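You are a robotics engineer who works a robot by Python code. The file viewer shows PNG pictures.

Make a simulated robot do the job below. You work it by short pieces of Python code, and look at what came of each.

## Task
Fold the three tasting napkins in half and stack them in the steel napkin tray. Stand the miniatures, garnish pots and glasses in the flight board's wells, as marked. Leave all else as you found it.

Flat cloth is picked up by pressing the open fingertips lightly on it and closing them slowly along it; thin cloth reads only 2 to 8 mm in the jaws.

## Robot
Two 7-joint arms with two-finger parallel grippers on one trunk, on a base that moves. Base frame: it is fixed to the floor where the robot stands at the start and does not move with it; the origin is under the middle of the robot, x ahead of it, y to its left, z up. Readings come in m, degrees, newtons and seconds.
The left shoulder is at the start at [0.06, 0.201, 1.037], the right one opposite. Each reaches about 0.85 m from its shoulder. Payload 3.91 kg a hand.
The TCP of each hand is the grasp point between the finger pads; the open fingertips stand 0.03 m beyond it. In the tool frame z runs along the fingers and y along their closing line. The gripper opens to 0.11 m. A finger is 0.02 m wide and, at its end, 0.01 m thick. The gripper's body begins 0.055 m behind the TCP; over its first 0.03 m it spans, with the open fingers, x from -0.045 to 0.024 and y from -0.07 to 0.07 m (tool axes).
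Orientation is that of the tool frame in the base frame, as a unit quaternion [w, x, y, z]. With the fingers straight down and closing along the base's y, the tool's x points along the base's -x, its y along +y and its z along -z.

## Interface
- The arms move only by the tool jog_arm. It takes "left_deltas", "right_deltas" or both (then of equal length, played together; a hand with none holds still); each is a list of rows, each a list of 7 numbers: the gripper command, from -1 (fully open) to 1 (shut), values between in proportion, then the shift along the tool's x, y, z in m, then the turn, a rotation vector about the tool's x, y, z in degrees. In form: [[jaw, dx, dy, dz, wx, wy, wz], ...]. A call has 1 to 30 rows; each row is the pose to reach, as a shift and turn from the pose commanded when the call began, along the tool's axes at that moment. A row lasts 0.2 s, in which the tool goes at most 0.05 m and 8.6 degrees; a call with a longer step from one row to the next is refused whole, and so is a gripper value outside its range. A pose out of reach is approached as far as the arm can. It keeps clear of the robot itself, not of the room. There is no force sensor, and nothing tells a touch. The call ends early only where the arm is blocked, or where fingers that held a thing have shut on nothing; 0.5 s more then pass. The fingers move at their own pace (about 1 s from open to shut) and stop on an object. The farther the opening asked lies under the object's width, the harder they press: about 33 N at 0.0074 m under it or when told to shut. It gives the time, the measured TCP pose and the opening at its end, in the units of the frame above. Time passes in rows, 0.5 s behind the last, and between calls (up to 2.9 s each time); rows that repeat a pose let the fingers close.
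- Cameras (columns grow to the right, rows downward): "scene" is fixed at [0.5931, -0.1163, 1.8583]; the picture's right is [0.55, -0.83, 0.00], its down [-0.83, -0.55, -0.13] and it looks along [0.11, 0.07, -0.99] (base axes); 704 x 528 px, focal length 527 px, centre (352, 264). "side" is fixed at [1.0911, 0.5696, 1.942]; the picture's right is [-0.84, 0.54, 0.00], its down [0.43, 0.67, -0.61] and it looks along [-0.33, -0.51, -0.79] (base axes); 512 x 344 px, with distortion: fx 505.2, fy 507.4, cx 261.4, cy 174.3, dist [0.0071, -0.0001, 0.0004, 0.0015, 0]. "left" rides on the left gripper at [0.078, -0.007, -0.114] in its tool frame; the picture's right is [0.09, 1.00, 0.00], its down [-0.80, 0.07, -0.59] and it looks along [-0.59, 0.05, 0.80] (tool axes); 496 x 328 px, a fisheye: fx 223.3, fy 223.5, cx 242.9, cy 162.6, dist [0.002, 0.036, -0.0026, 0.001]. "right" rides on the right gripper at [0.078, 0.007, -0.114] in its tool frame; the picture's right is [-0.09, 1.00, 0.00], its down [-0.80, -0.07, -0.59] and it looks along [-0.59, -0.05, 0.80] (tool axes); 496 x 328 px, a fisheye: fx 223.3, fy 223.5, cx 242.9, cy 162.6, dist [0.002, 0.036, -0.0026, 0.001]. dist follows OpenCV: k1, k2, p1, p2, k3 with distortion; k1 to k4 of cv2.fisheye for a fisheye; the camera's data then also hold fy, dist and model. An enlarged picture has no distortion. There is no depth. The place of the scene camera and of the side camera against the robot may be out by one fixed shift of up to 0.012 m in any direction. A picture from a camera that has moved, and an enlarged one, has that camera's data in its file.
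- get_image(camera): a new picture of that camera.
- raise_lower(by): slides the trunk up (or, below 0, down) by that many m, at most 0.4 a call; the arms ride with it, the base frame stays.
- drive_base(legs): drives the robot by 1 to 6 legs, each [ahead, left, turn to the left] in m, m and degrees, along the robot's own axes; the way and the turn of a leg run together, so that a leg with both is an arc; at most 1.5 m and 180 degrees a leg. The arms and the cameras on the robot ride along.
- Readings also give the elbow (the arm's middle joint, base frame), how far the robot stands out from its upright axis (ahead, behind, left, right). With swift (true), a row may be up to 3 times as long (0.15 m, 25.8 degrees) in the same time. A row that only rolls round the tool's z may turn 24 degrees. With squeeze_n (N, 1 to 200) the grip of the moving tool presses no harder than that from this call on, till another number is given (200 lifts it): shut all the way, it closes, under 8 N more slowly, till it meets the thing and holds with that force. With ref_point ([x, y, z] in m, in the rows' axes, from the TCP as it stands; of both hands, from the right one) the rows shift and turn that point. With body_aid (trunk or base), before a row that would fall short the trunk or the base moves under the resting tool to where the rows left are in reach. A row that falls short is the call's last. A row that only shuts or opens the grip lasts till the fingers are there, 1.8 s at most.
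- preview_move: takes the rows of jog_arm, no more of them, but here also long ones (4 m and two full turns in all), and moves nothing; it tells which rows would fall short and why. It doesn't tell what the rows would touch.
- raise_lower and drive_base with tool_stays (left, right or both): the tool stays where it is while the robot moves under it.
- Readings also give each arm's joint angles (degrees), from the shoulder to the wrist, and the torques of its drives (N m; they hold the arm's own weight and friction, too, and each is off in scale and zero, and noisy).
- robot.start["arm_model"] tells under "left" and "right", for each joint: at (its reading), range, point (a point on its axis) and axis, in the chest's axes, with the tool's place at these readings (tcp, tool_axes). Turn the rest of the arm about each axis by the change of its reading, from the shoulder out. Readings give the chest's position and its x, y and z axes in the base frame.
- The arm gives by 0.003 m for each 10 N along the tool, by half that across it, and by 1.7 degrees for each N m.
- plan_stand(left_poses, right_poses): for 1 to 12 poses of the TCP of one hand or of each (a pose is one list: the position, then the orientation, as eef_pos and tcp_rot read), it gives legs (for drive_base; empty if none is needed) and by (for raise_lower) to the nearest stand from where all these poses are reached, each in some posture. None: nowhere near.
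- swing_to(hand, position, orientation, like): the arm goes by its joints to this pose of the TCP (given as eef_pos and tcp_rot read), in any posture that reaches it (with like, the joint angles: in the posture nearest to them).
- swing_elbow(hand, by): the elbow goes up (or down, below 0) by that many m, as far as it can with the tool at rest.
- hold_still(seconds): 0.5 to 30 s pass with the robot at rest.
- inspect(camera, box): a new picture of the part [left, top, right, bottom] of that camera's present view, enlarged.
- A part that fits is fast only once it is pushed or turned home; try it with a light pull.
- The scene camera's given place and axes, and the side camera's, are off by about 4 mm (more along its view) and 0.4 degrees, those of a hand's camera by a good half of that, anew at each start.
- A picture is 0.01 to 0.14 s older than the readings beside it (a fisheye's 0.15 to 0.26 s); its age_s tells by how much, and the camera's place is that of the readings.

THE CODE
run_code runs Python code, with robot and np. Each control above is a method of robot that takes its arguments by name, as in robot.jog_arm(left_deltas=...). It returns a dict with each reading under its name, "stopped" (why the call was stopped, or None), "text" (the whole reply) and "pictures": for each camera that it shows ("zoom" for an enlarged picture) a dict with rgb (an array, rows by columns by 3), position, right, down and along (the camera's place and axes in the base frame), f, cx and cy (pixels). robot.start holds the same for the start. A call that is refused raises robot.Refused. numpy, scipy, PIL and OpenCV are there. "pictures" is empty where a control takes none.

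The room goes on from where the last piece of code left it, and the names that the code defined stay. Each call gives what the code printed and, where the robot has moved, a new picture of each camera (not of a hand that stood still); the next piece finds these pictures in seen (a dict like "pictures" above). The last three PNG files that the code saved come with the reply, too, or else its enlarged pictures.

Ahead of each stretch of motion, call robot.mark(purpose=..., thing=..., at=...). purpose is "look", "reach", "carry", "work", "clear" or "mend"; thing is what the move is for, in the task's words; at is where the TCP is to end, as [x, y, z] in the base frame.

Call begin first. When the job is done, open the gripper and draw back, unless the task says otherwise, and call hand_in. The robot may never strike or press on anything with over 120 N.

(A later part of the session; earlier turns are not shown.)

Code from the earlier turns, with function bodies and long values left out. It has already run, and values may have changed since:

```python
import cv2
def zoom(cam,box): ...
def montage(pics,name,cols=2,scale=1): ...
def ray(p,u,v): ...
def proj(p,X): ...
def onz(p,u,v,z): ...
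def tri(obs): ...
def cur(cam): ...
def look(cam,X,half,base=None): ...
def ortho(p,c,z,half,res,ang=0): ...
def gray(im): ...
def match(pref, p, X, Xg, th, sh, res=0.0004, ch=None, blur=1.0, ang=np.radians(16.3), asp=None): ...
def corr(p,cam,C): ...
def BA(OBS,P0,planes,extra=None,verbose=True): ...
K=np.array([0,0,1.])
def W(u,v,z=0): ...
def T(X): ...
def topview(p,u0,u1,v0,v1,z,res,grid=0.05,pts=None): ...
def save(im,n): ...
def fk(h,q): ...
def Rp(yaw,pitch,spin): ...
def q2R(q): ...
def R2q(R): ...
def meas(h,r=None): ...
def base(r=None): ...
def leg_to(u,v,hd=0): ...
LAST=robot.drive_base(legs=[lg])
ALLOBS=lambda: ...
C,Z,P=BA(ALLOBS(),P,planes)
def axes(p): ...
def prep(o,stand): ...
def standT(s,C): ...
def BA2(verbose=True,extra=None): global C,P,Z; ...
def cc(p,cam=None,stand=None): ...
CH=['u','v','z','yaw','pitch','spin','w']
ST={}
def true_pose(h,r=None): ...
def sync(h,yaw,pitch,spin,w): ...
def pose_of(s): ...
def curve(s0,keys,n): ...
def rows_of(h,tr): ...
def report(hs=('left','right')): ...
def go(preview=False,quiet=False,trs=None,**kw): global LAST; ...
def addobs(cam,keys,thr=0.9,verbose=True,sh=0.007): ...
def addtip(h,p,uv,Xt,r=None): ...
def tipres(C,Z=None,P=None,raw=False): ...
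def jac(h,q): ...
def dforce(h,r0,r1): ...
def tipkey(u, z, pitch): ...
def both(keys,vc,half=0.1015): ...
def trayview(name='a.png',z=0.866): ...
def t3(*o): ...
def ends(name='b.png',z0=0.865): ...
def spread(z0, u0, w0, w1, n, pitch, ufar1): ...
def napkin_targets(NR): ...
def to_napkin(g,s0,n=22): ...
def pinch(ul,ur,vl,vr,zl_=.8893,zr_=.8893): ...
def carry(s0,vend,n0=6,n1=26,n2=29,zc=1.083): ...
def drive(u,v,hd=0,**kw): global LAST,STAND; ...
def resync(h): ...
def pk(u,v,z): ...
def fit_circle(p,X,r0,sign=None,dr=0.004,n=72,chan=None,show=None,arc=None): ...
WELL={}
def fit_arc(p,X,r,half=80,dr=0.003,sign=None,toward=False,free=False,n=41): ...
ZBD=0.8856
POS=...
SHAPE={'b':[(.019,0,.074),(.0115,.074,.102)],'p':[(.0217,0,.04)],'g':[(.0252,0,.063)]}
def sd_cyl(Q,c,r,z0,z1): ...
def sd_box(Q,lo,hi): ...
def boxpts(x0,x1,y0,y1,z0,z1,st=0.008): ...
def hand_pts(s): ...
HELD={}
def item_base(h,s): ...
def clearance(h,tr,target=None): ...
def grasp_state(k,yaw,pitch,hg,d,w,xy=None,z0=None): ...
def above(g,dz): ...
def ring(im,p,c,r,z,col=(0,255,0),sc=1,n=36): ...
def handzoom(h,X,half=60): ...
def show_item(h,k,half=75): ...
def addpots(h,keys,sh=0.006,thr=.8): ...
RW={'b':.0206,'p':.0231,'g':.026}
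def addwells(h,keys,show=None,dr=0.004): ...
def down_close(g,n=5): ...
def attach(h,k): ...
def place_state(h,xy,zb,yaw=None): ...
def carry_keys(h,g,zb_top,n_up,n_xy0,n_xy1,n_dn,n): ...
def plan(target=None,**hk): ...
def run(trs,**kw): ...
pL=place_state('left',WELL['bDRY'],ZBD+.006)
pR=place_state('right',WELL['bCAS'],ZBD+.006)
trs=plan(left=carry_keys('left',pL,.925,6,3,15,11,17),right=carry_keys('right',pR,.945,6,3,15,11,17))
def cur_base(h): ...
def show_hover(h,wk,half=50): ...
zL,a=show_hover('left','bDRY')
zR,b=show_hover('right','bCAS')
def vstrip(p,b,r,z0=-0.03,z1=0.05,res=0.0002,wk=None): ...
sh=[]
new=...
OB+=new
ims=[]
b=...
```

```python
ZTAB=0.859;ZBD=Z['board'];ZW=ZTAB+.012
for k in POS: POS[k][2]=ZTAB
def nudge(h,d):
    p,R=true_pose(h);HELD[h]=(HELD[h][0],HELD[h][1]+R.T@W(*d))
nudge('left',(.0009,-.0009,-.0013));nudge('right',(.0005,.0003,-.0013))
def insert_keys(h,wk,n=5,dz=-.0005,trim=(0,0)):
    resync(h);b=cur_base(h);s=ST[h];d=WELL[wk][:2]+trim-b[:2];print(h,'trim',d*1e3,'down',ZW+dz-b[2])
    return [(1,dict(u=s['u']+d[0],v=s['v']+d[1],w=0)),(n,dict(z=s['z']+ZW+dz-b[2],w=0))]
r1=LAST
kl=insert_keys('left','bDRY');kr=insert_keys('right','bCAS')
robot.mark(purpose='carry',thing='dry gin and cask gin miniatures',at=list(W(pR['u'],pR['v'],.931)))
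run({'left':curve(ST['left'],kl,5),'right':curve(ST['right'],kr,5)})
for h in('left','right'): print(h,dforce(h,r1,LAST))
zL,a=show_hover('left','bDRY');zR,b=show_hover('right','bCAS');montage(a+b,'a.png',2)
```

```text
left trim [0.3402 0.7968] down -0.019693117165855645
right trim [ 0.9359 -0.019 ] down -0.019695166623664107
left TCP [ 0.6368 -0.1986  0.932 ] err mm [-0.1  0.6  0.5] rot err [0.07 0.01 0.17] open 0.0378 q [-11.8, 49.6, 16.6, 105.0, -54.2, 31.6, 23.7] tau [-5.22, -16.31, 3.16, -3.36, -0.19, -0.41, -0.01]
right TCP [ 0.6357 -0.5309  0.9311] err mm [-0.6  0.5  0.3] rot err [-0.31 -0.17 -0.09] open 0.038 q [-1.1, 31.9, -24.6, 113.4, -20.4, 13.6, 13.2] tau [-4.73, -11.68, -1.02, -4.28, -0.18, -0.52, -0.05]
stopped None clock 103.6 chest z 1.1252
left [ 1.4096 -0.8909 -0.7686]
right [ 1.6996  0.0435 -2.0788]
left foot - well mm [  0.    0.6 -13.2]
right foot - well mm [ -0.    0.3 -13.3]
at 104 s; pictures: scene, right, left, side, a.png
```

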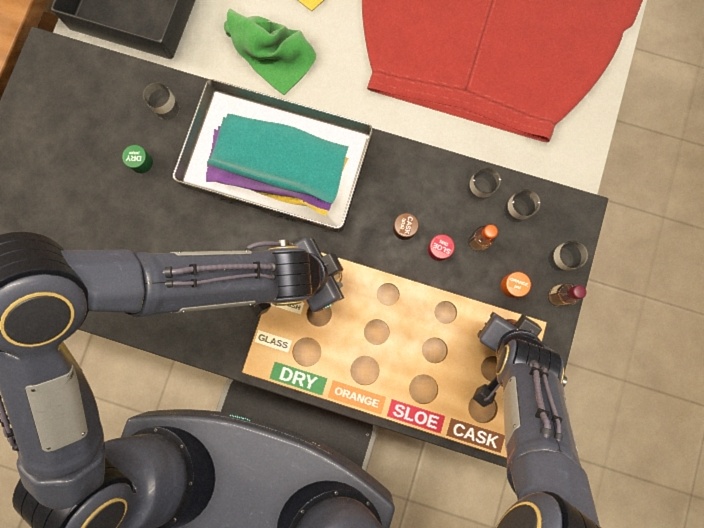

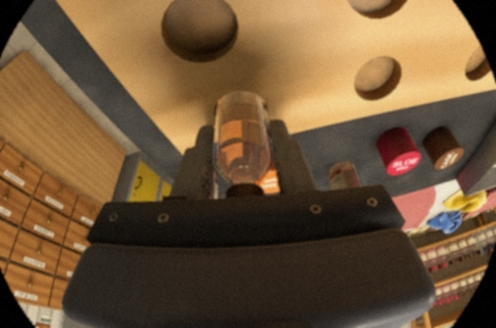

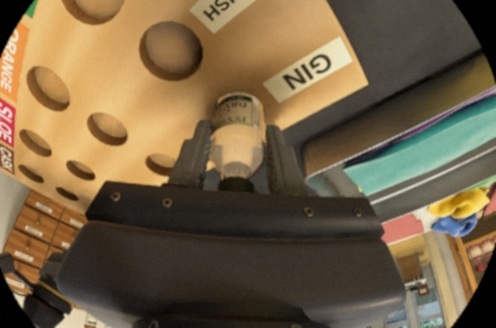

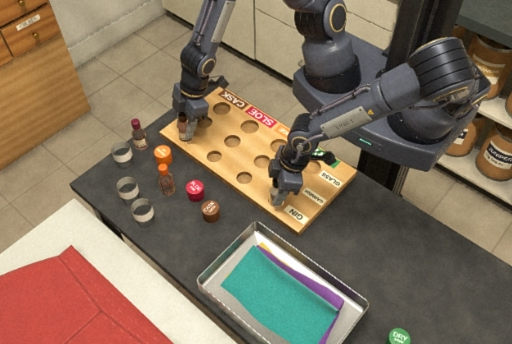

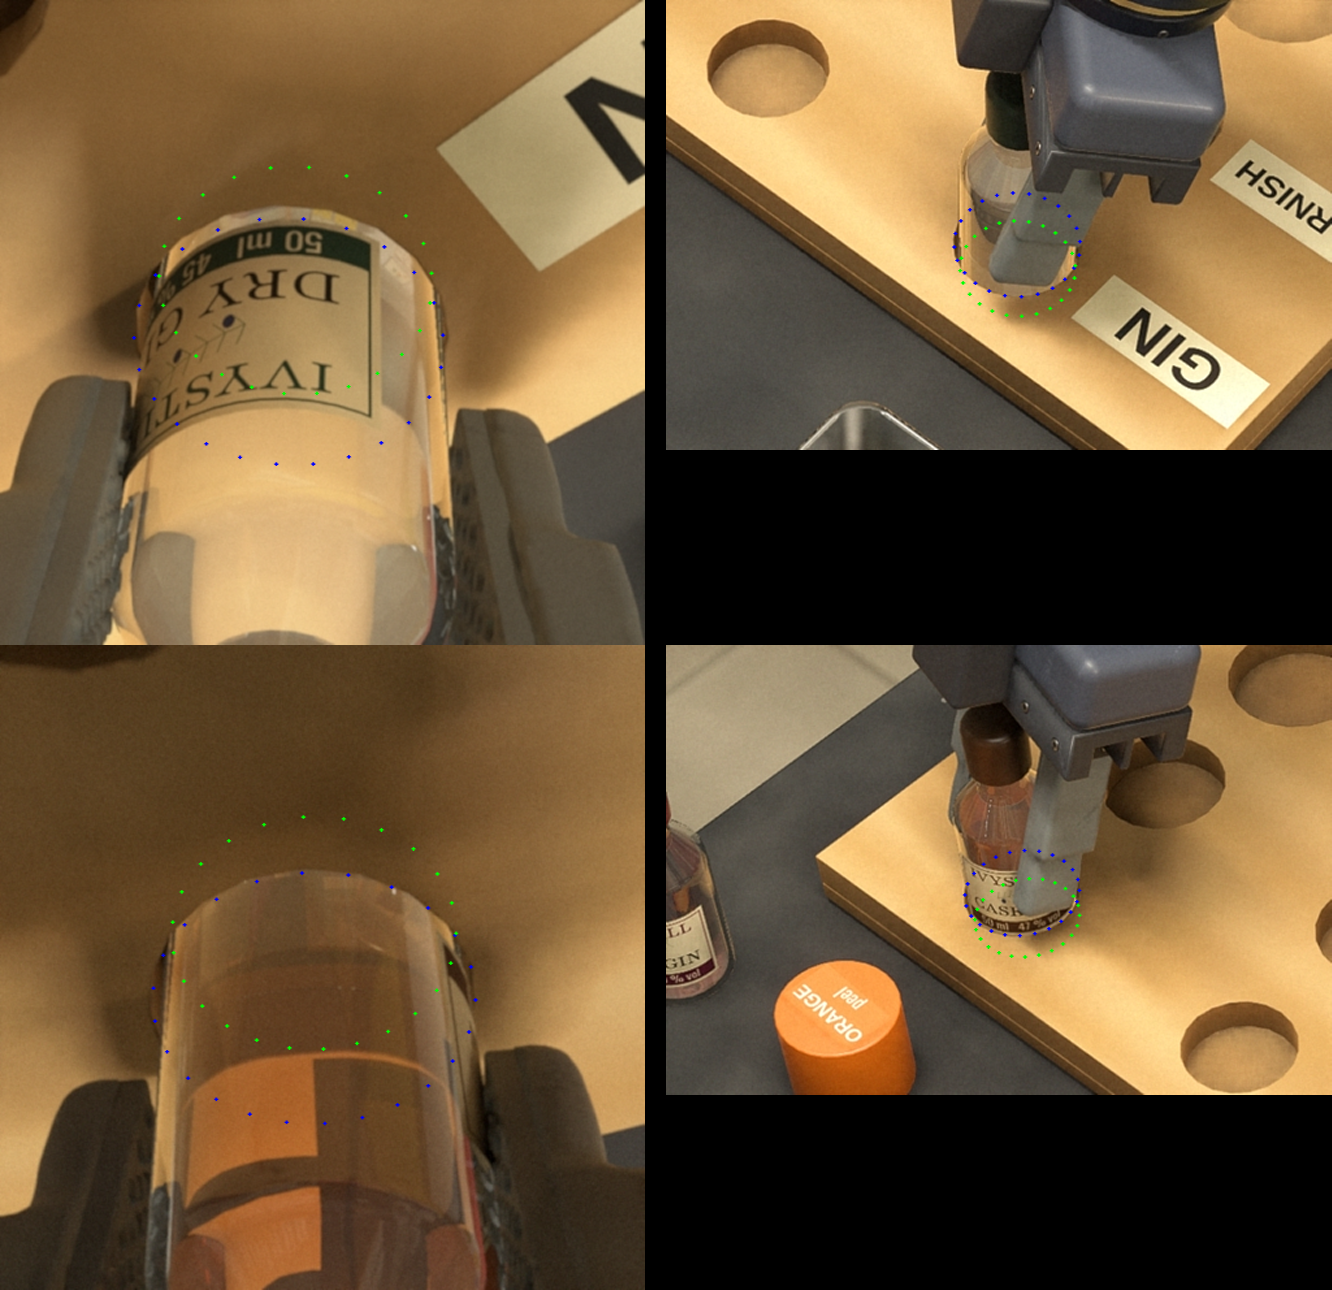

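```python
def release(h,wk):
    k=HELD.pop(h)[0];POS[k]=np.array([*WELL[wk][:2],ZW]);ST[h]['w']=LAST[h+'_opening']
def transfer(h,g,wopen,ztop,n_up,n_xy0,n_xy1,n_dn,n,close=True):
    s=ST[h]
    ks=[(1,dict(w=wopen,z=s['z'])),(n_xy0,{c:s[c] for c in('u','v','yaw','pitch')}|dict(w=wopen)),(n_up,dict(z=ztop)),(n_dn,dict(z=ztop-.003)),(n_xy1,{c:g[c] for c in('u','v','yaw','pitch','w')}),(n,dict(z=g['z'],w=g['w']))]
    if close: ks.append((n+1,dict(w=0)))
    return sorted(ks,key=lambda x:x[0])
def clearance(h,tr,target=None):
    res={};seq=[ST[h]]+tr
    for i in range(len(tr)):
        for f in(.33,.67,1):
            s={c:seq[i][c]*(1-f)+seq[i+1][c]*f for c in CH}
            if h in HELD: s['w']=LAST[h+'_opening']
            elif seq[i+1]['w']==0 or i==0: continue
            F,Bd=hand_pts(s);parts={'fing':F,'body':Bd}
            if h in HELD:
                b=item_base(h,s);an=np.linspace(0,2*np.pi,24,endpoint=False);r,_,z1=SHAPE[HELD[h][0][0]][0]
                parts['item']=np.vstack([b+np.c_[r*np.cos(an),r*np.sin(an),np.full(24,z)] for z in(0,z1/2,z1)])
            for pn,Q in parts.items():
                D={'tray':sd_box(Q,[.72,-.197,.8],[.937,.135,.906]).min(),'board':sd_box(Q,[.42,-.61,.8],[.68,-.103,ZBD]).min()}
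                for k,c in POS.items():
                    if any(k==v[0] for v in HELD.values()): continue
                    D[k]=min(sd_cyl(Q,c,*sh_).min() for sh_ in SHAPE[k[0]])
                for k,d in D.items():
                    if d<res.get((pn,k),(1,))[0]: res[pn,k]=(round(float(d),4),i+1)
    L=sorted([(v[0],k,v[1]) for k,v in res.items() if v[0]<0.025])[:6];print(h,'clear:',L);return L[0][0] if L else 1
def plan(**hk):
    global OK
    n=int(round(max(k[-1][0] for k in hk.values())));trs={h:curve(ST[h],k,n) for h,k in hk.items()};OK=True;args={}
    for h in trs:
        if h in HELD:
            for s in trs[h]: s['w']=0
        if clearance(h,trs[h])<0.004: OK=False
        rows,ms,ma=rows_of(h,trs[h]);args[h+'_deltas']=rows
        if ms>.05 or ma>8.6: OK=False;print('step',h,ms,ma)
    t=robot.preview_move(**args)['text']
    if 'every row is in reach' not in t: OK=False;print(t)
    print('OK' if OK else 'NOT OK');return trs
release('left','bDRY');release('right','bCAS')
for h in('left','right'): resync(h)
GB=dict(hg=.0445,d=.017);GP=dict(hg=.031,d=.021)
gR=grasp_state('bSLO',-15,12,w=.06,**GB);gL=grasp_state('pDRY',-10,0,w=.066,**GP);print(gL)
trs=plan(right=transfer('right',gR,.06,1.02,7,5,13,10,18),left=transfer('left',above(gL,.045),.06,1.02,7,4,19,14,21,close=False))
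```

```text
{'u': np.float64(0.7433820917768261), 'v': np.float64(0.2183292869199703), 'z': np.float64(0.911), 'yaw': -10, 'pitch': 0, 'spin': 0, 'w': 0.066}
right clear: [(0.0109, ('fing', 'bCAS'), 2), (0.011, ('fing', 'bSLO'), 15), (0.0135, ('body', 'bSLO'), 18), (0.0159, ('body', 'bCAS'), 2), (0.0175, ('fing', 'board'), 2), (0.0197, ('fing', 'pORA'), 18)]
left clear: [(0.0083, ('fing', 'bDRY'), 6), (0.0167, ('body', 'bDRY'), 2), (0.0184, ('fing', 'board'), 2)]
OK
at 104 s; pictures: scene, side
```

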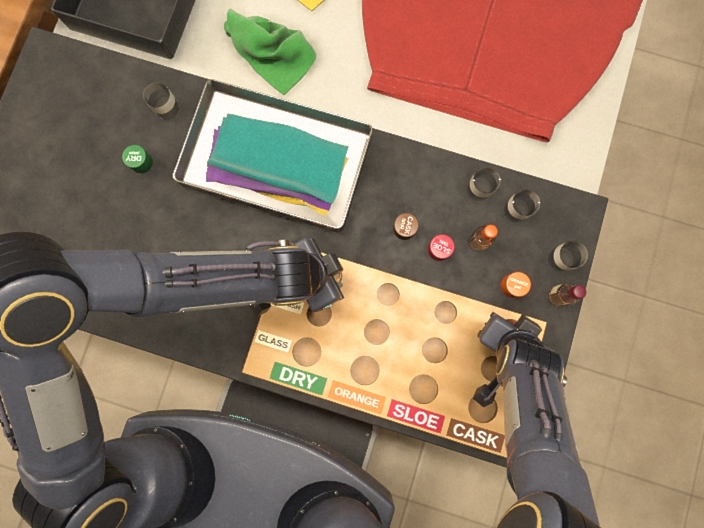

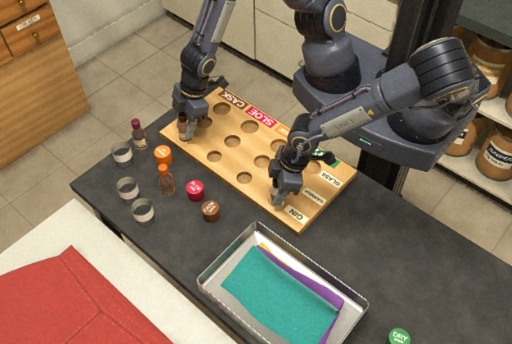

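```python
trs=plan(right=transfer('right',gR,.06,1.02,7,5,14,11,20),left=transfer('left',above(gL,.045),.06,1.02,7,5,19,13,20,close=False))
if OK:
    robot.mark(purpose='reach',thing='sloe gin miniature',at=list(W(gR['u'],gR['v'],gR['z'])))
    run(trs)
    attach('right','bSLO')
    zr,b=show_item('right','bSLO');zl,a=show_item('left','pDRY');montage([a,b],'a.png',2)
    save(cv2.resize(zoom('side',[130,90,330,240])['rgb'],None,fx=2,fy=2),'b.png')
```

```text
right clear: [(0.0109, ('fing', 'bCAS'), 2), (0.011, ('fing', 'bSLO'), 16), (0.0135, ('body', 'bSLO'), 20), (0.0159, ('body', 'bCAS'), 2), (0.0175, ('fing', 'board'), 2), (0.0197, ('fing', 'pORA'), 20)]
left clear: [(0.0106, ('fing', 'bDRY'), 2), (0.0167, ('body', 'bDRY'), 2), (0.0184, ('fing', 'board'), 2)]
OK
right TCP [ 0.7312 -0.6163  0.9207] err mm [0.6 0.8 0.6] rot err [-0.14 -0.02  0.28] open 0.0385 q [14.6, 44.5, -15.4, 80.4, -8.5, 35.7, -5.3] tau [-5.76, -14.85, -0.35, -4.14, 0.03, 0.22, -0.1]
left TCP [0.7443 0.2178 0.9532] err mm [ 1.  -0.6 -2.8] rot err [-0.27 -0.17 -0.02] open 0.0658 q [28.0, 47.9, 14.6, 66.7, -33.4, 63.4, -14.1] tau [-5.62, -20.22, 2.31, -4.57, -0.16, -0.08, 0.01]
stopped None clock 110.1 chest z 1.1258
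right bSLO offset in tool [ 9.8034 -0.7604 60.9999]
at 110 s; pictures: scene, right, left, side, a.png, b.png
```

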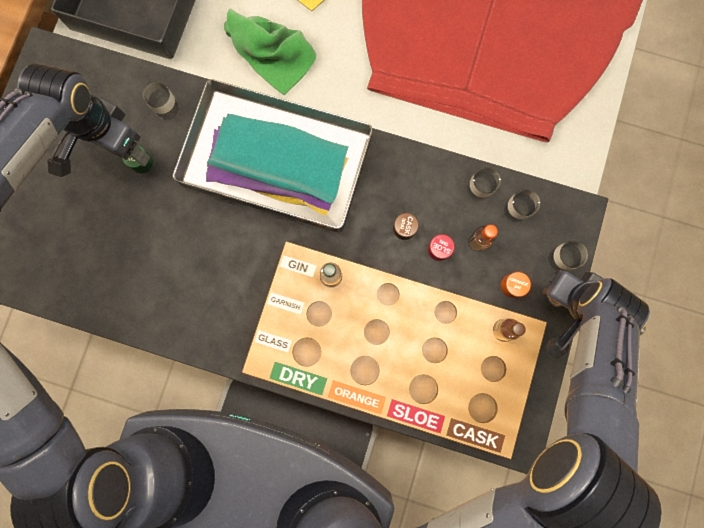

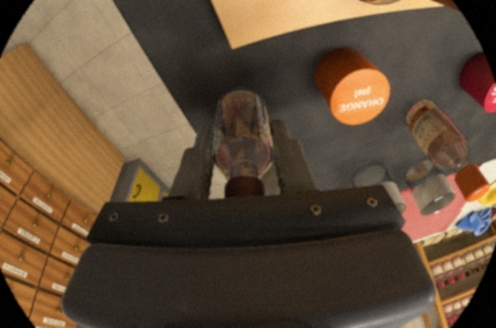

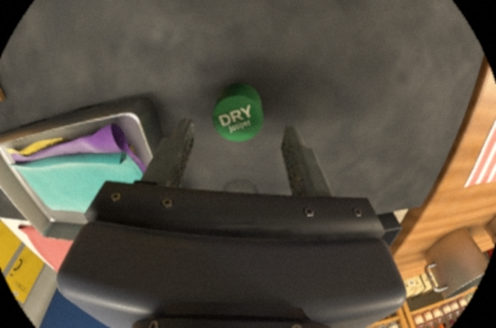

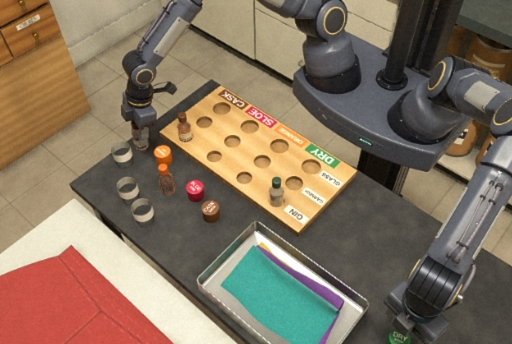

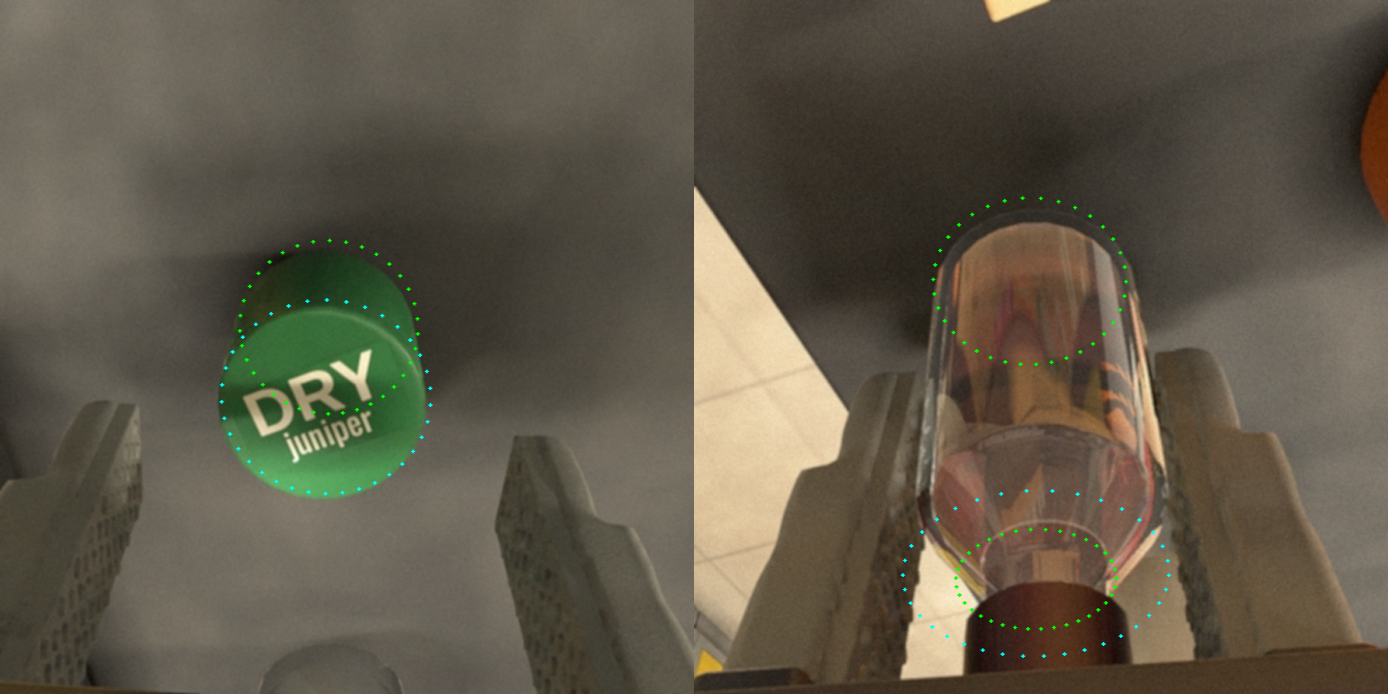

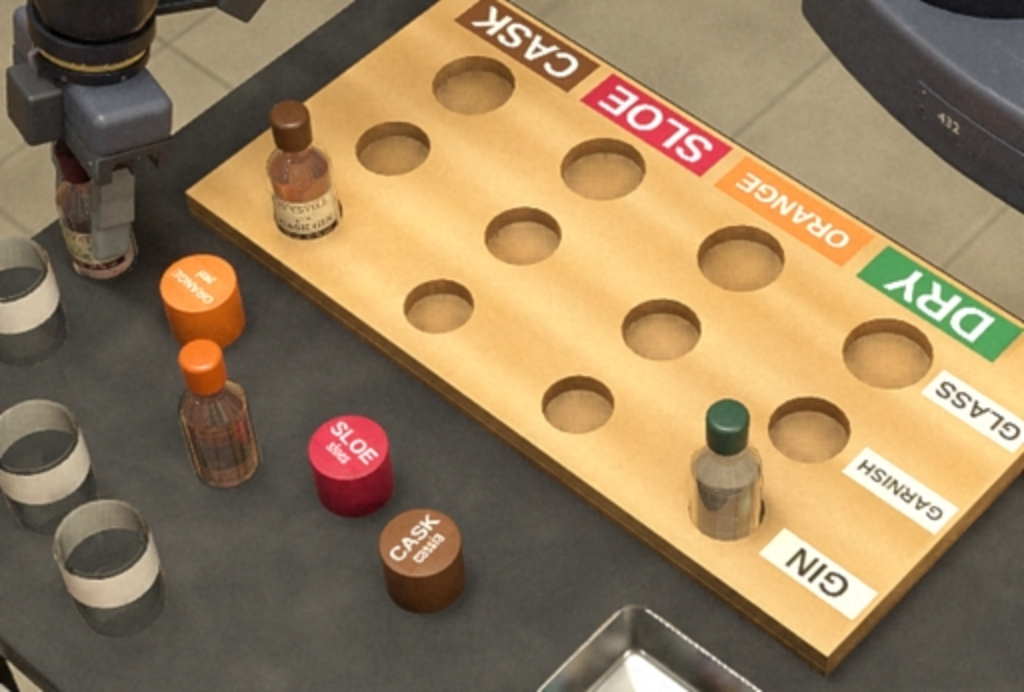

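```python
resync('right')
pR=place_state('right',WELL['bSLO'],ZBD+.006);s=ST['right']
zt=s['z']+.922-ZTAB
kr=[(2,dict(v=s['v'])),(5,dict(z=zt)),(6,dict(u=s['u']-.004)),(10,dict(z=zt-.003)),(13,dict(v=pR['v'])),(14,dict(u=pR['u'])),(16,dict(z=pR['z']))]
trs=plan(right=kr)
def hover_check(h,wk):
    zz,ims=show_hover(h,wk);b=cur_base(h);r=SHAPE[wk[0]][0][0];st=[]
    for z,nm in zip(zz,('hand','side')):
        A,_,e_=fit_arc(cc(z),W(*WELL[wk]),RW[wk[0]],75,toward=True,dr=.002)
        im,n=vstrip(cc(z),b,r,-.03,.045);st.append(im);print(nm,'well seen at',np.round((T(A)-WELL[wk])*1e3,1)[:2],round(e_,2),'strip right =',n)
    return zz,ims,st
if OK:
    robot.mark(purpose='carry',thing='sloe gin miniature',at=list(W(pR['u'],pR['v'],.932)))
    run(trs)
    zz,ims,st=hover_check('right','bSLO');montage(ims,'a.png',2);montage(st,'b.png',2,2)
```

```text
right clear: [(0.006, ('item', 'board'), 16), (0.0215, ('item', 'pORA'), 9)]
OK
right TCP [ 0.6383 -0.4232  0.9515] err mm [ 0.8 -1.4 -0.4] rot err [ 0.42  0.07 -0.24] open 0.0385 q [-19.5, 34.3, -26.8, 113.3, -18.4, 23.5, 27.6] tau [-4.6, -11.43, -0.85, -4.8, -0.17, -0.26, -0.12]
stopped None clock 114.3 chest z 1.1257
right foot - well mm [ 0.7 -1.   5.6]
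hand well seen at [ 1.5 -1.5] 0.07 strip right = [-0.3162 -0.9487]
side well seen at [0.3 0. ] 0.09 strip right = [-0.7644  0.6447]
at 114 s; pictures: scene, right, side, a.png, b.png
```

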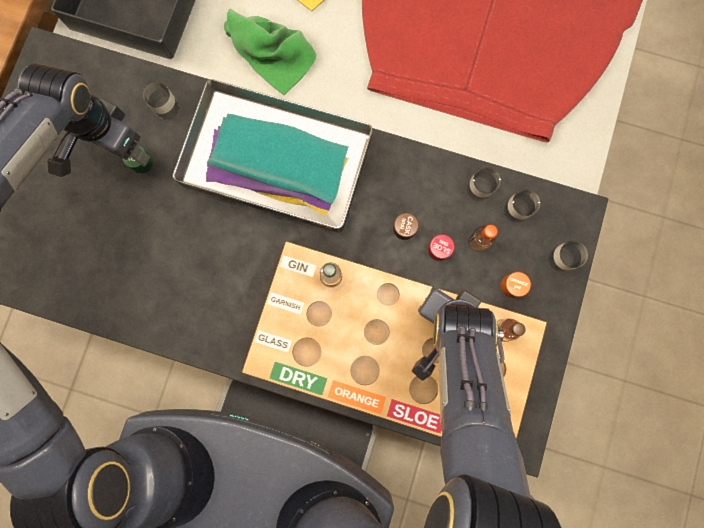

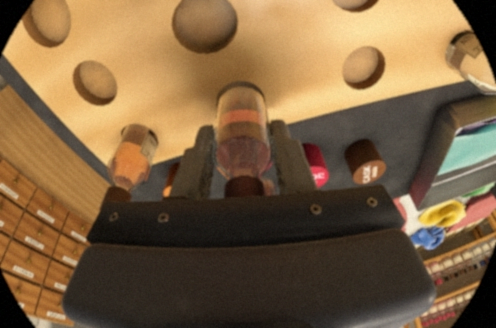

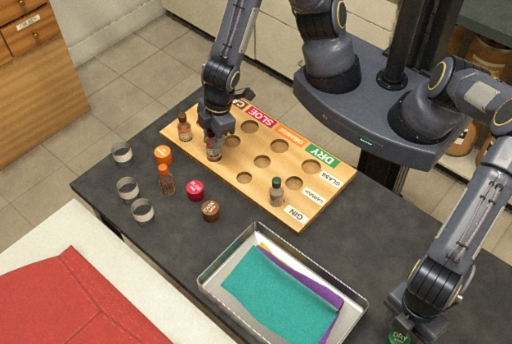

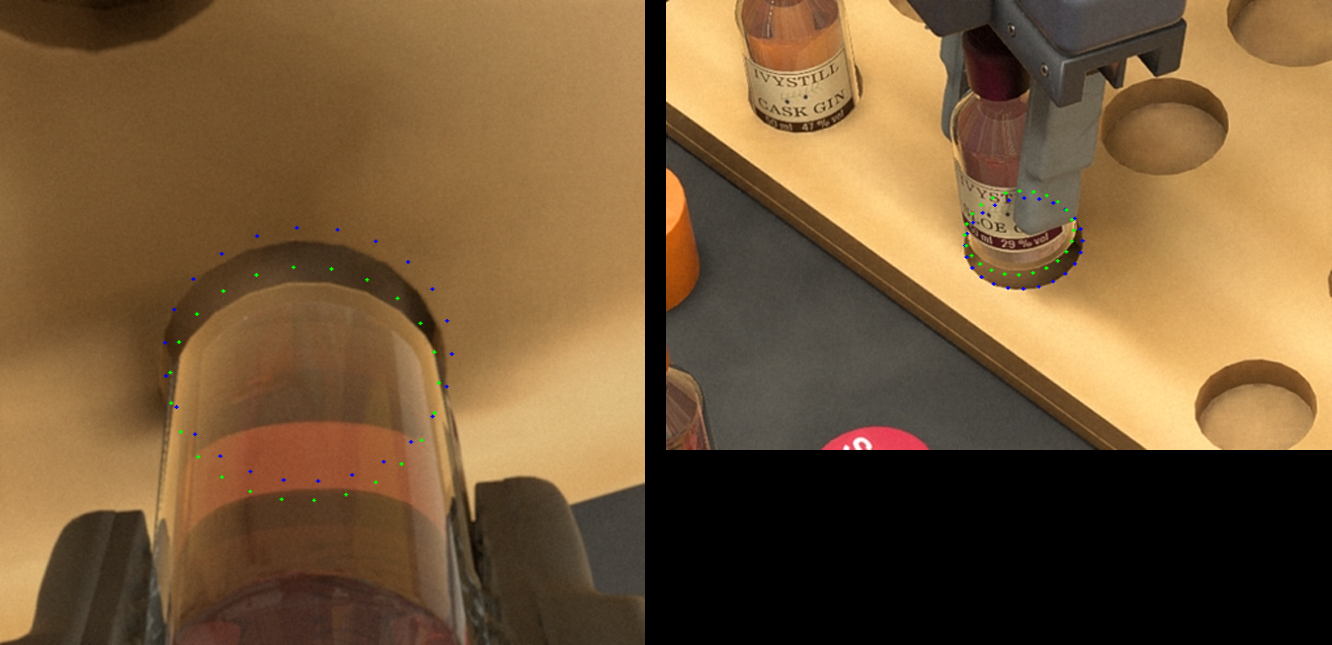

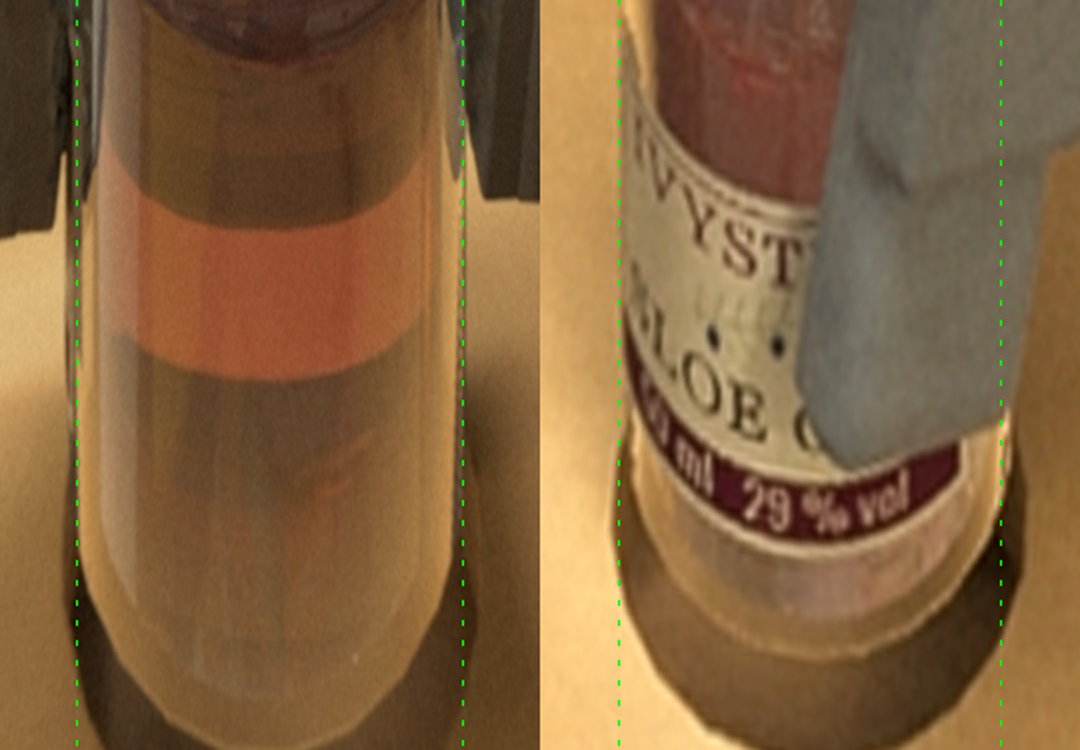

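```python
def insert(trims,n=5,dz=-.001):
    global OK
    trs={};r1=LAST
    for h,t in trims.items():
        s=ST[h];b=cur_base(h)
        trs[h]=curve(s,[(1,dict(u=s['u']+t[0]*1e-3,v=s['v']+t[1]*1e-3,w=0)),(n,dict(z=s['z']+ZW+dz-b[2],w=0))],n)
    run(trs);OK=not LAST['stopped']
    for h in trims:
        f=dforce(h,r1,LAST);b=cur_base(h);print(h,'force',np.round(f,1),'foot',b)
        if b[2]>ZW+.0015 or np.abs(f).max()>9: OK=False
    print('seated' if OK else 'CHECK')
robot.mark(purpose='carry',thing='sloe gin miniature',at=list(W(pR['u'],pR['v'],.932)))
insert({'right':(-.5,-.3)})
if OK:
    save(cv2.resize(look('side',W(*WELL['bSLO'])+K*.02,43)['rgb'],None,fx=1.5,fy=1.5),'b.png')
    release('right','bSLO');resync('right')
    gR=grasp_state('bORA',-20,12,w=.058,**GB)
    trs=plan(right=transfer('right',gR,.06,1.02,7,5,14,11,19))
```

```text
right TCP [ 0.6378 -0.4226  0.9316] err mm [ 0.7 -0.5 -0.5] rot err [ 0.41  0.07 -0.13] open 0.0385 q [-18.3, 37.4, -26.6, 113.6, -18.3, 20.0, 27.8] tau [-4.73, -11.41, -1.05, -4.58, -0.17, -0.37, -0.07]
stopped None clock 115.6 chest z 1.1257
right force [ 0.4  0.  -0.2] foot [ 0.6407 -0.423   0.8699]
seated
right clear: [(0.01, ('fing', 'bORA'), 16), (0.0103, ('fing', 'bSLO'), 4), (0.0135, ('body', 'bORA'), 19), (0.0148, ('body', 'bSLO'), 2), (0.0181, ('fing', 'board'), 2)]
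OK
at 116 s; pictures: scene, right, side, b.png
```

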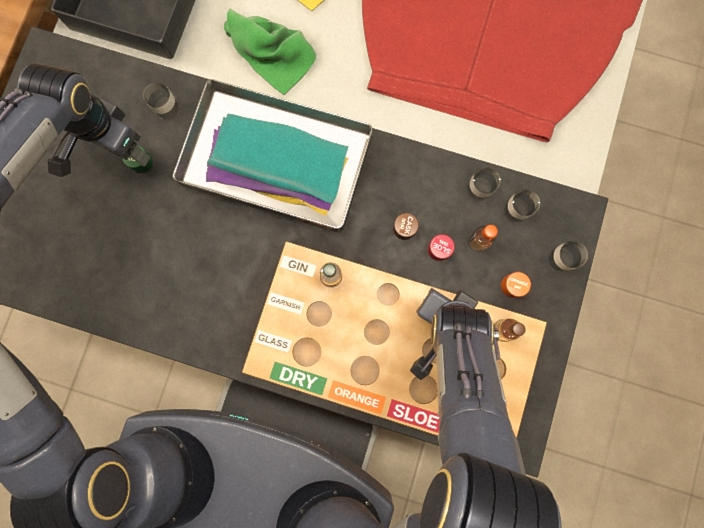

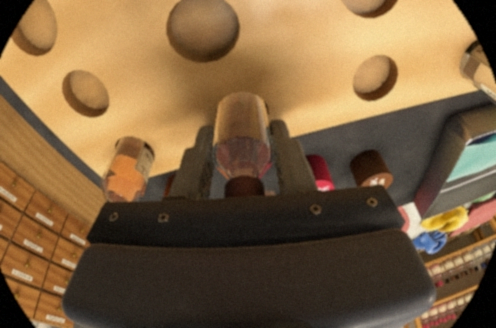

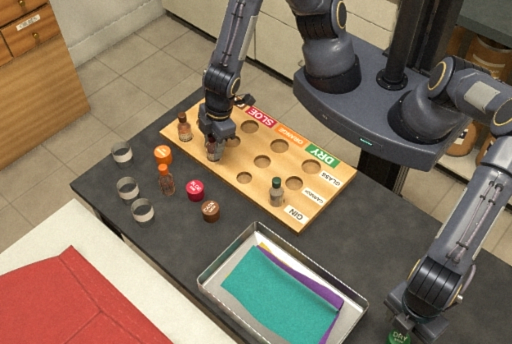

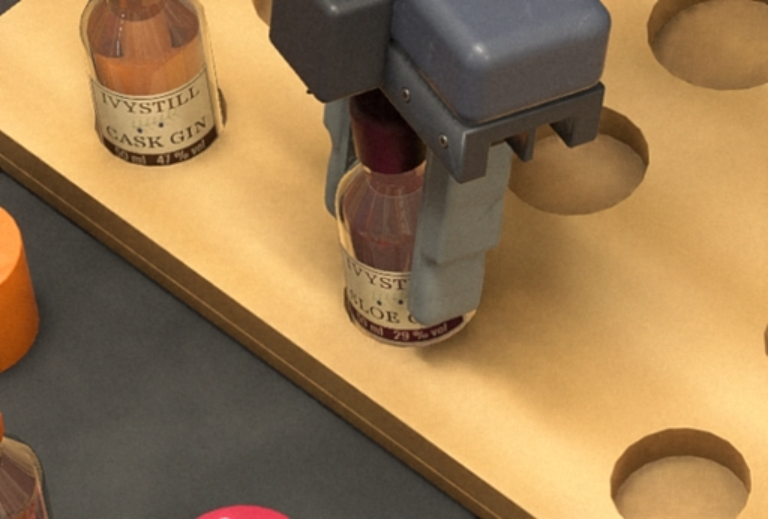

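```python
robot.mark(purpose='reach',thing='orange gin miniature',at=list(W(gR['u'],gR['v'],gR['z'])))
run(trs)
assert abs(LAST['right_opening']-.038)<.002 and not LAST['stopped']
attach('right','bORA');resync('right')
pR=place_state('right',WELL['bORA'],ZBD+.006,yaw=-5);s=ST['right'];zt=s['z']+.922-ZTAB
kr=[(2,dict(v=s['v'],yaw=s['yaw'])),(4,dict(u=s['u']-.002)),(5,dict(z=zt)),(10,dict(z=zt-.003)),(12,dict(v=pR['v'],yaw=-5)),(14,dict(u=pR['u'])),(16,dict(z=pR['z']))]
trs=plan(right=kr)
if OK:
    robot.mark(purpose='carry',thing='orange gin miniature',at=list(W(pR['u'],pR['v'],.932)))
    run(trs)
    zz,ims,st=hover_check('right','bORA');montage(ims,'a.png',2);montage(st,'b.png',2,2)
```

```text
right TCP [ 0.7859 -0.4458  0.921 ] err mm [-0.5 -0.1  0.9] rot err [0.07 0.03 0.23] open 0.0385 q [-8.5, 53.6, -21.5, 77.9, -9.6, 37.4, 21.9] tau [-6.44, -14.99, -1.23, -5.56, -0.14, -0.23, -0.09]
stopped None clock 121.1 chest z 1.1258
right bORA offset in tool [ 8.99    0.1932 61.4705]
right clear: [(0.006, ('item', 'board'), 16), (0.0215, ('item', 'pSLO'), 9)]
OK
right TCP [ 0.6372 -0.3114  0.9511] err mm [ 0.8  0.9 -1.1] rot err [-0.25 -0.18 -0.15] open 0.0384 q [-34.1, 40.8, -25.5, 112.2, -17.7, 24.0, 33.9] tau [-5.2, -11.2, -1.45, -4.47, -0.2, -0.38, -0.05]
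stopped None clock 124.6 chest z 1.1257
right foot - well mm [1.  0.7 5. ]
hand well seen at [0.4 0.7] 0.08 strip right = [-0.1591 -0.9873]
side well seen at [ 0.1 -0.1] 0.08 strip right = [-0.7033  0.7109]
at 125 s; pictures: scene, right, side, a.png, b.png
```

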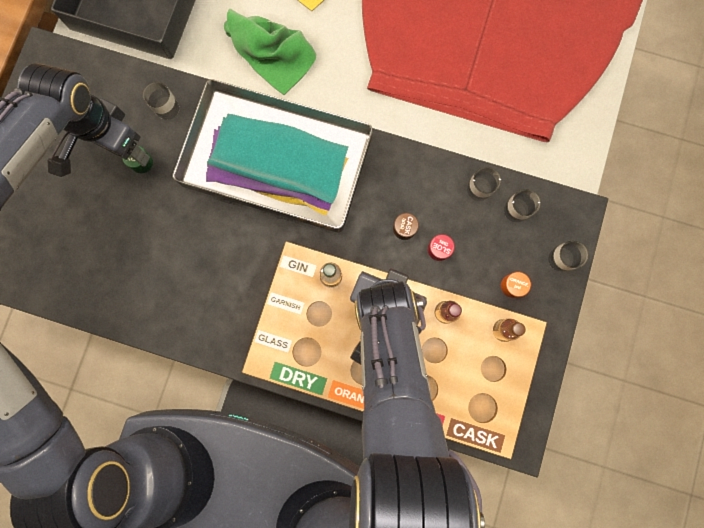

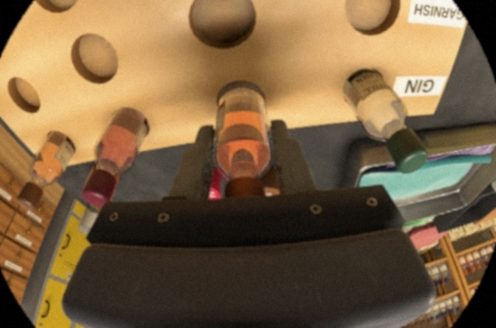

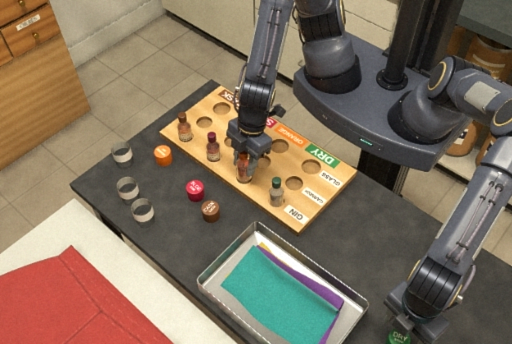

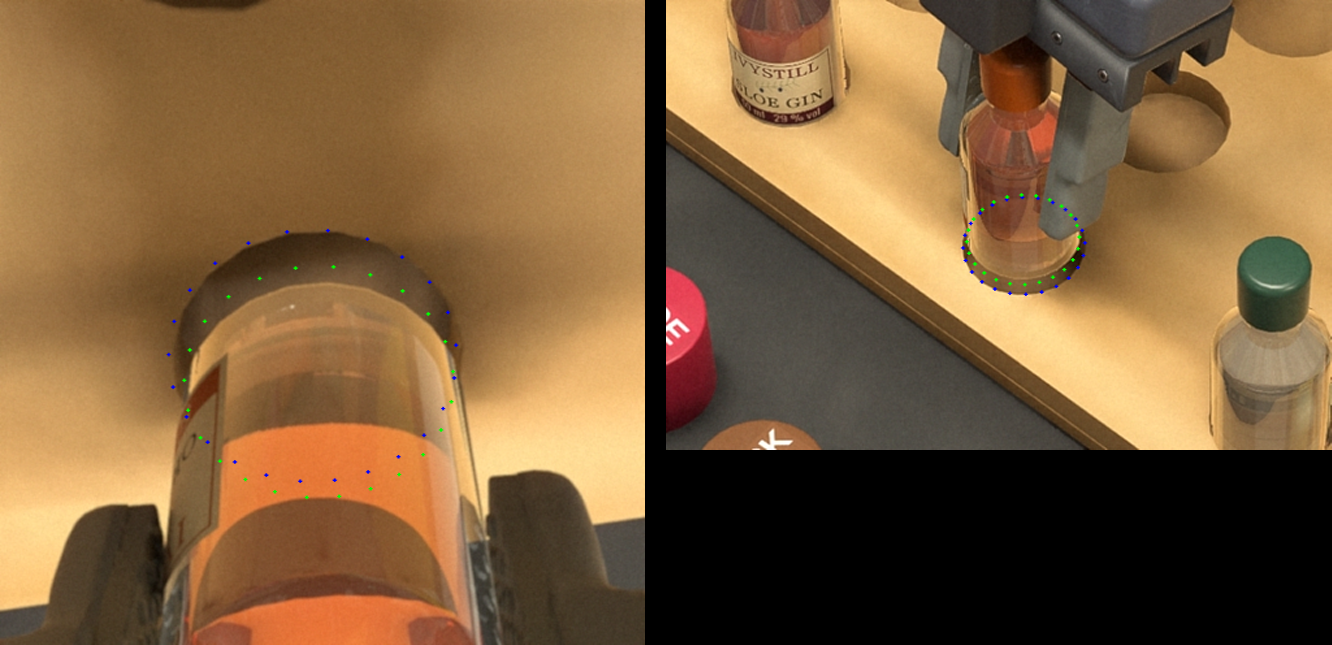

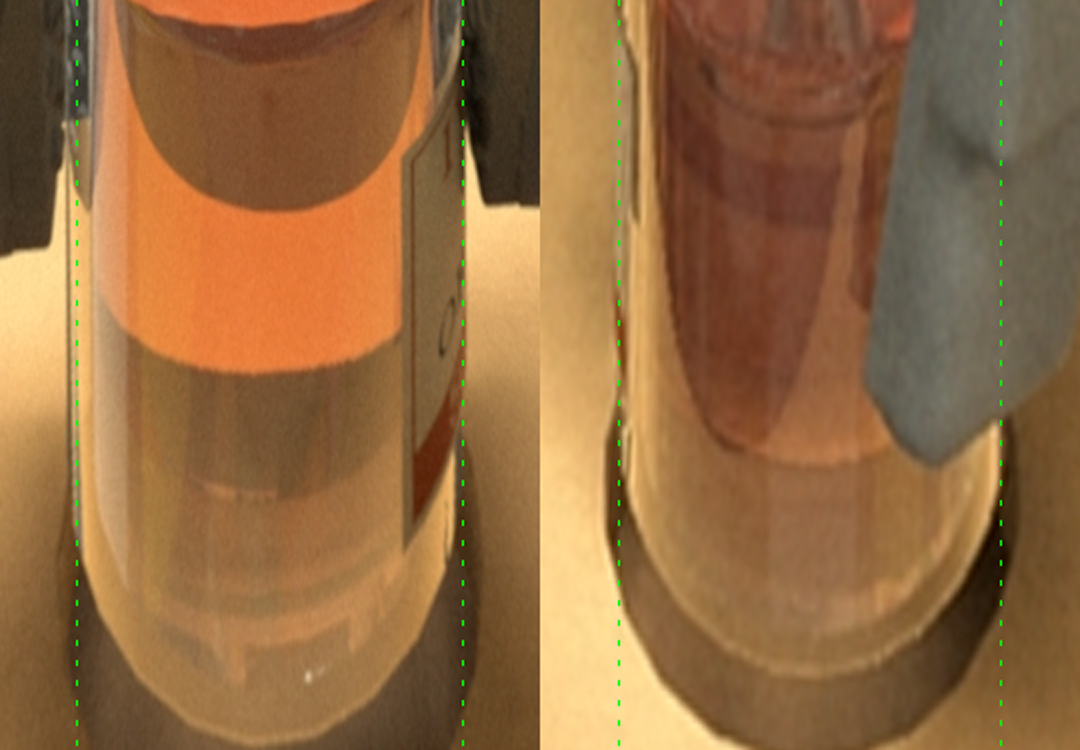

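```python
robot.mark(purpose='carry',thing='orange gin miniature',at=list(W(pR['u'],pR['v'],.932)))
insert({'right':(-.9,-.75)})
if OK:
    save(cv2.resize(look('side',W(*WELL['bORA'])+K*.02,43)['rgb'],None,fx=1.5,fy=1.5),'b.png')
    release('right','bORA');resync('right')
    LAST=robot.get_image(camera='left');resync('left')
    new=addpots('left',['pDRY'])
    for k in('pDRY','pCAS','pSLO','pORA'): POS[k][:2]=T(P[k])[:2]
    GP=dict(hg=.032,d=.021)
    gR=grasp_state('pCAS',15,0,w=.062,**GP);gL=grasp_state('pDRY',-10,0,w=.066,**GP);print(gR,gL,ST['left'])
    sl=ST['left']
    trs=plan(right=transfer('right',gR,.06,1.02,7,5,14,10,19),left=[(11,{c:sl[c] for c in('u','v','z')}),(16,dict(u=gL['u'],v=gL['v'])),(19,dict(z=gL['z'],w=.066)),(20,dict(w=0))])
```

```text
right TCP [ 0.636  -0.3124  0.9321] err mm [ 0.6  0.7 -1. ] rot err [-0.25 -0.18 -0.15] open 0.0384 q [-33.1, 43.6, -25.5, 112.6, -17.7, 20.6, 34.1] tau [-4.67, -12.01, -1.32, -4.31, -0.24, -0.39, -0.12]
stopped None clock 125.8 chest z 1.1257
right force [ 0.9  0.9 -2.1] foot [ 0.6402 -0.313   0.8701]
seated
Traceback (most recent call last):
  File "code48", line 19, in resync
    s=ST[h];sync(h,s['yaw'],s['pitch'],s['spin'],s['w'])
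            ~~~~^^^^^^^^^^^^^^^^^^^^^^^^^^^^^^^^^^^^^^^^
  File "code18", line 7, in sync
    p,R=true_pose(h);t=T(p);ST[h]=dict(u=t[0],v=t[1],z=t[2],yaw=yaw,pitch=pitch,spin=spin,w=w);CMD[h]=(p,R)
        ~~~~~~~~~^^^
  File "code18", line 5, in true_pose
    p,R=meas(h,r);Rs,t=standT(STAND,C);return Rs@p+t,Rs@R
        ~~~~^^^^^
  File "code14", line 11, in meas
    r=r or LAST;return np.array(r[h+'_eef_pos']),q2R(r[h+'_tcp_rot'])
                                ~^^^^^^^^^^^^^^
KeyError: 'left_eef_pos'
at 126 s; pictures: scene, right, side, b.png
```

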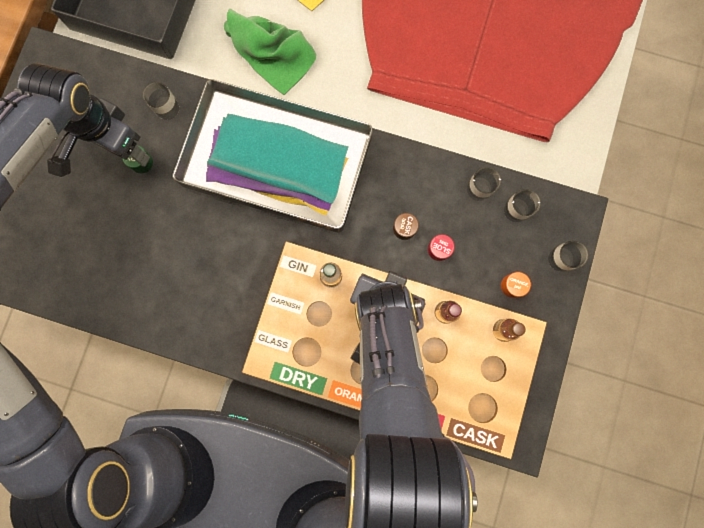

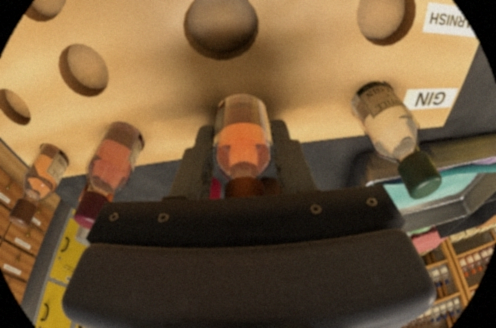

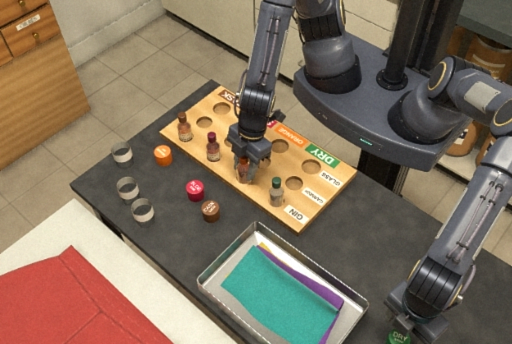

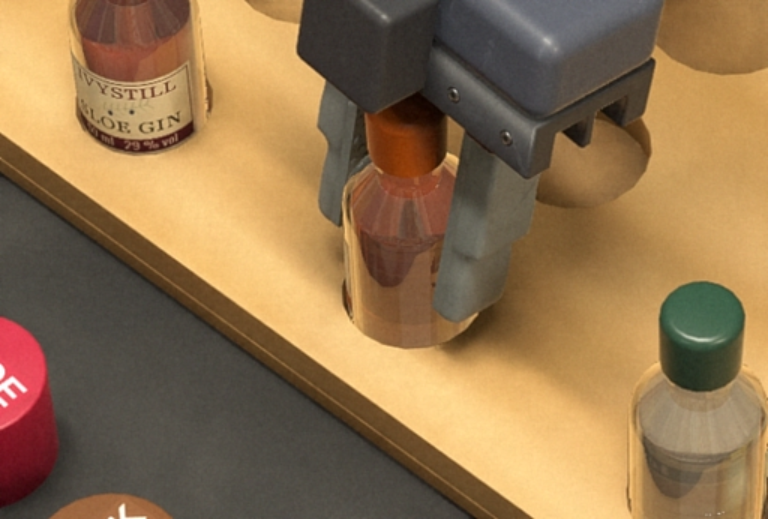

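```python
def tool_from_cam(h):
    p0,R0_=meas(h,robot.start);c0=robot.start['pictures'][h];M0=axes(c0);c=cur(h);M=axes(c)
    R=M@M0.T@R0_;p=np.array(c['position'])+M@M0.T@(p0-np.array(c0['position']))
    return p,R
LAST={'stopped':None}
for h in('left','right'):
    p,R=tool_from_cam(h);LAST[h+'_eef_pos']=list(p);LAST[h+'_tcp_rot']=R2q(R)
print(T(true_pose('right')[0]),ST['right']);print(T(true_pose('left')[0]),ST['left'])
resync('left')
new=addpots('left',['pDRY'])
for k in('pDRY','pCAS','pSLO','pORA'): POS[k][:2]=T(P[k])[:2]
GP=dict(hg=.032,d=.021)
gR=grasp_state('pCAS',15,0,w=.062,**GP);gL=grasp_state('pDRY',-10,0,w=.066,**GP);print(gR,gL)
sl=ST['left']
trs=plan(right=transfer('right',gR,.06,1.02,7,5,14,10,19),left=[(11,{c:sl[c] for c in('u','v','z')}),(16,dict(u=gL['u'],v=gL['v'])),(19,dict(z=gL['z'],w=.066)),(20,dict(w=0))])
```

```text
[ 0.6364 -0.3125  0.9321] {'u': np.float64(0.6360469066109401), 'v': np.float64(-0.31240620205281233), 'z': np.float64(0.9321), 'yaw': -5.0, 'pitch': 12.0, 'spin': 0.0, 'w': 0.0384}
[0.7444 0.2187 0.9528] {'u': 0.7433820917768261, 'v': 0.2183292869199703, 'z': 0.9560000000000001, 'yaw': -10.0, 'pitch': 0.0, 'spin': 0.0, 'w': 0.066}
left pDRY [ 1.6 -0.7  0. ] 0.78 0.18
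{'u': np.float64(0.7714902172034906), 'v': np.float64(-0.3068356715150621), 'z': np.float64(0.912), 'yaw': 15, 'pitch': 0, 'spin': 0, 'w': 0.062} {'u': np.float64(0.7434292523093993), 'v': np.float64(0.21856358040273116), 'z': np.float64(0.912), 'yaw': -10, 'pitch': 0, 'spin': 0, 'w': 0.066}
right clear: [(0.0095, ('fing', 'pCAS'), 19), (0.0109, ('fing', 'bORA'), 3), (0.0123, ('fing', 'pSLO'), 19), (0.0157, ('body', 'bORA'), 2), (0.0186, ('fing', 'board'), 2)]
left clear: [(0.0115, ('fing', 'pDRY'), 19)]
OK
at 126 s; pictures: scene, side, 431_zoom.png
```

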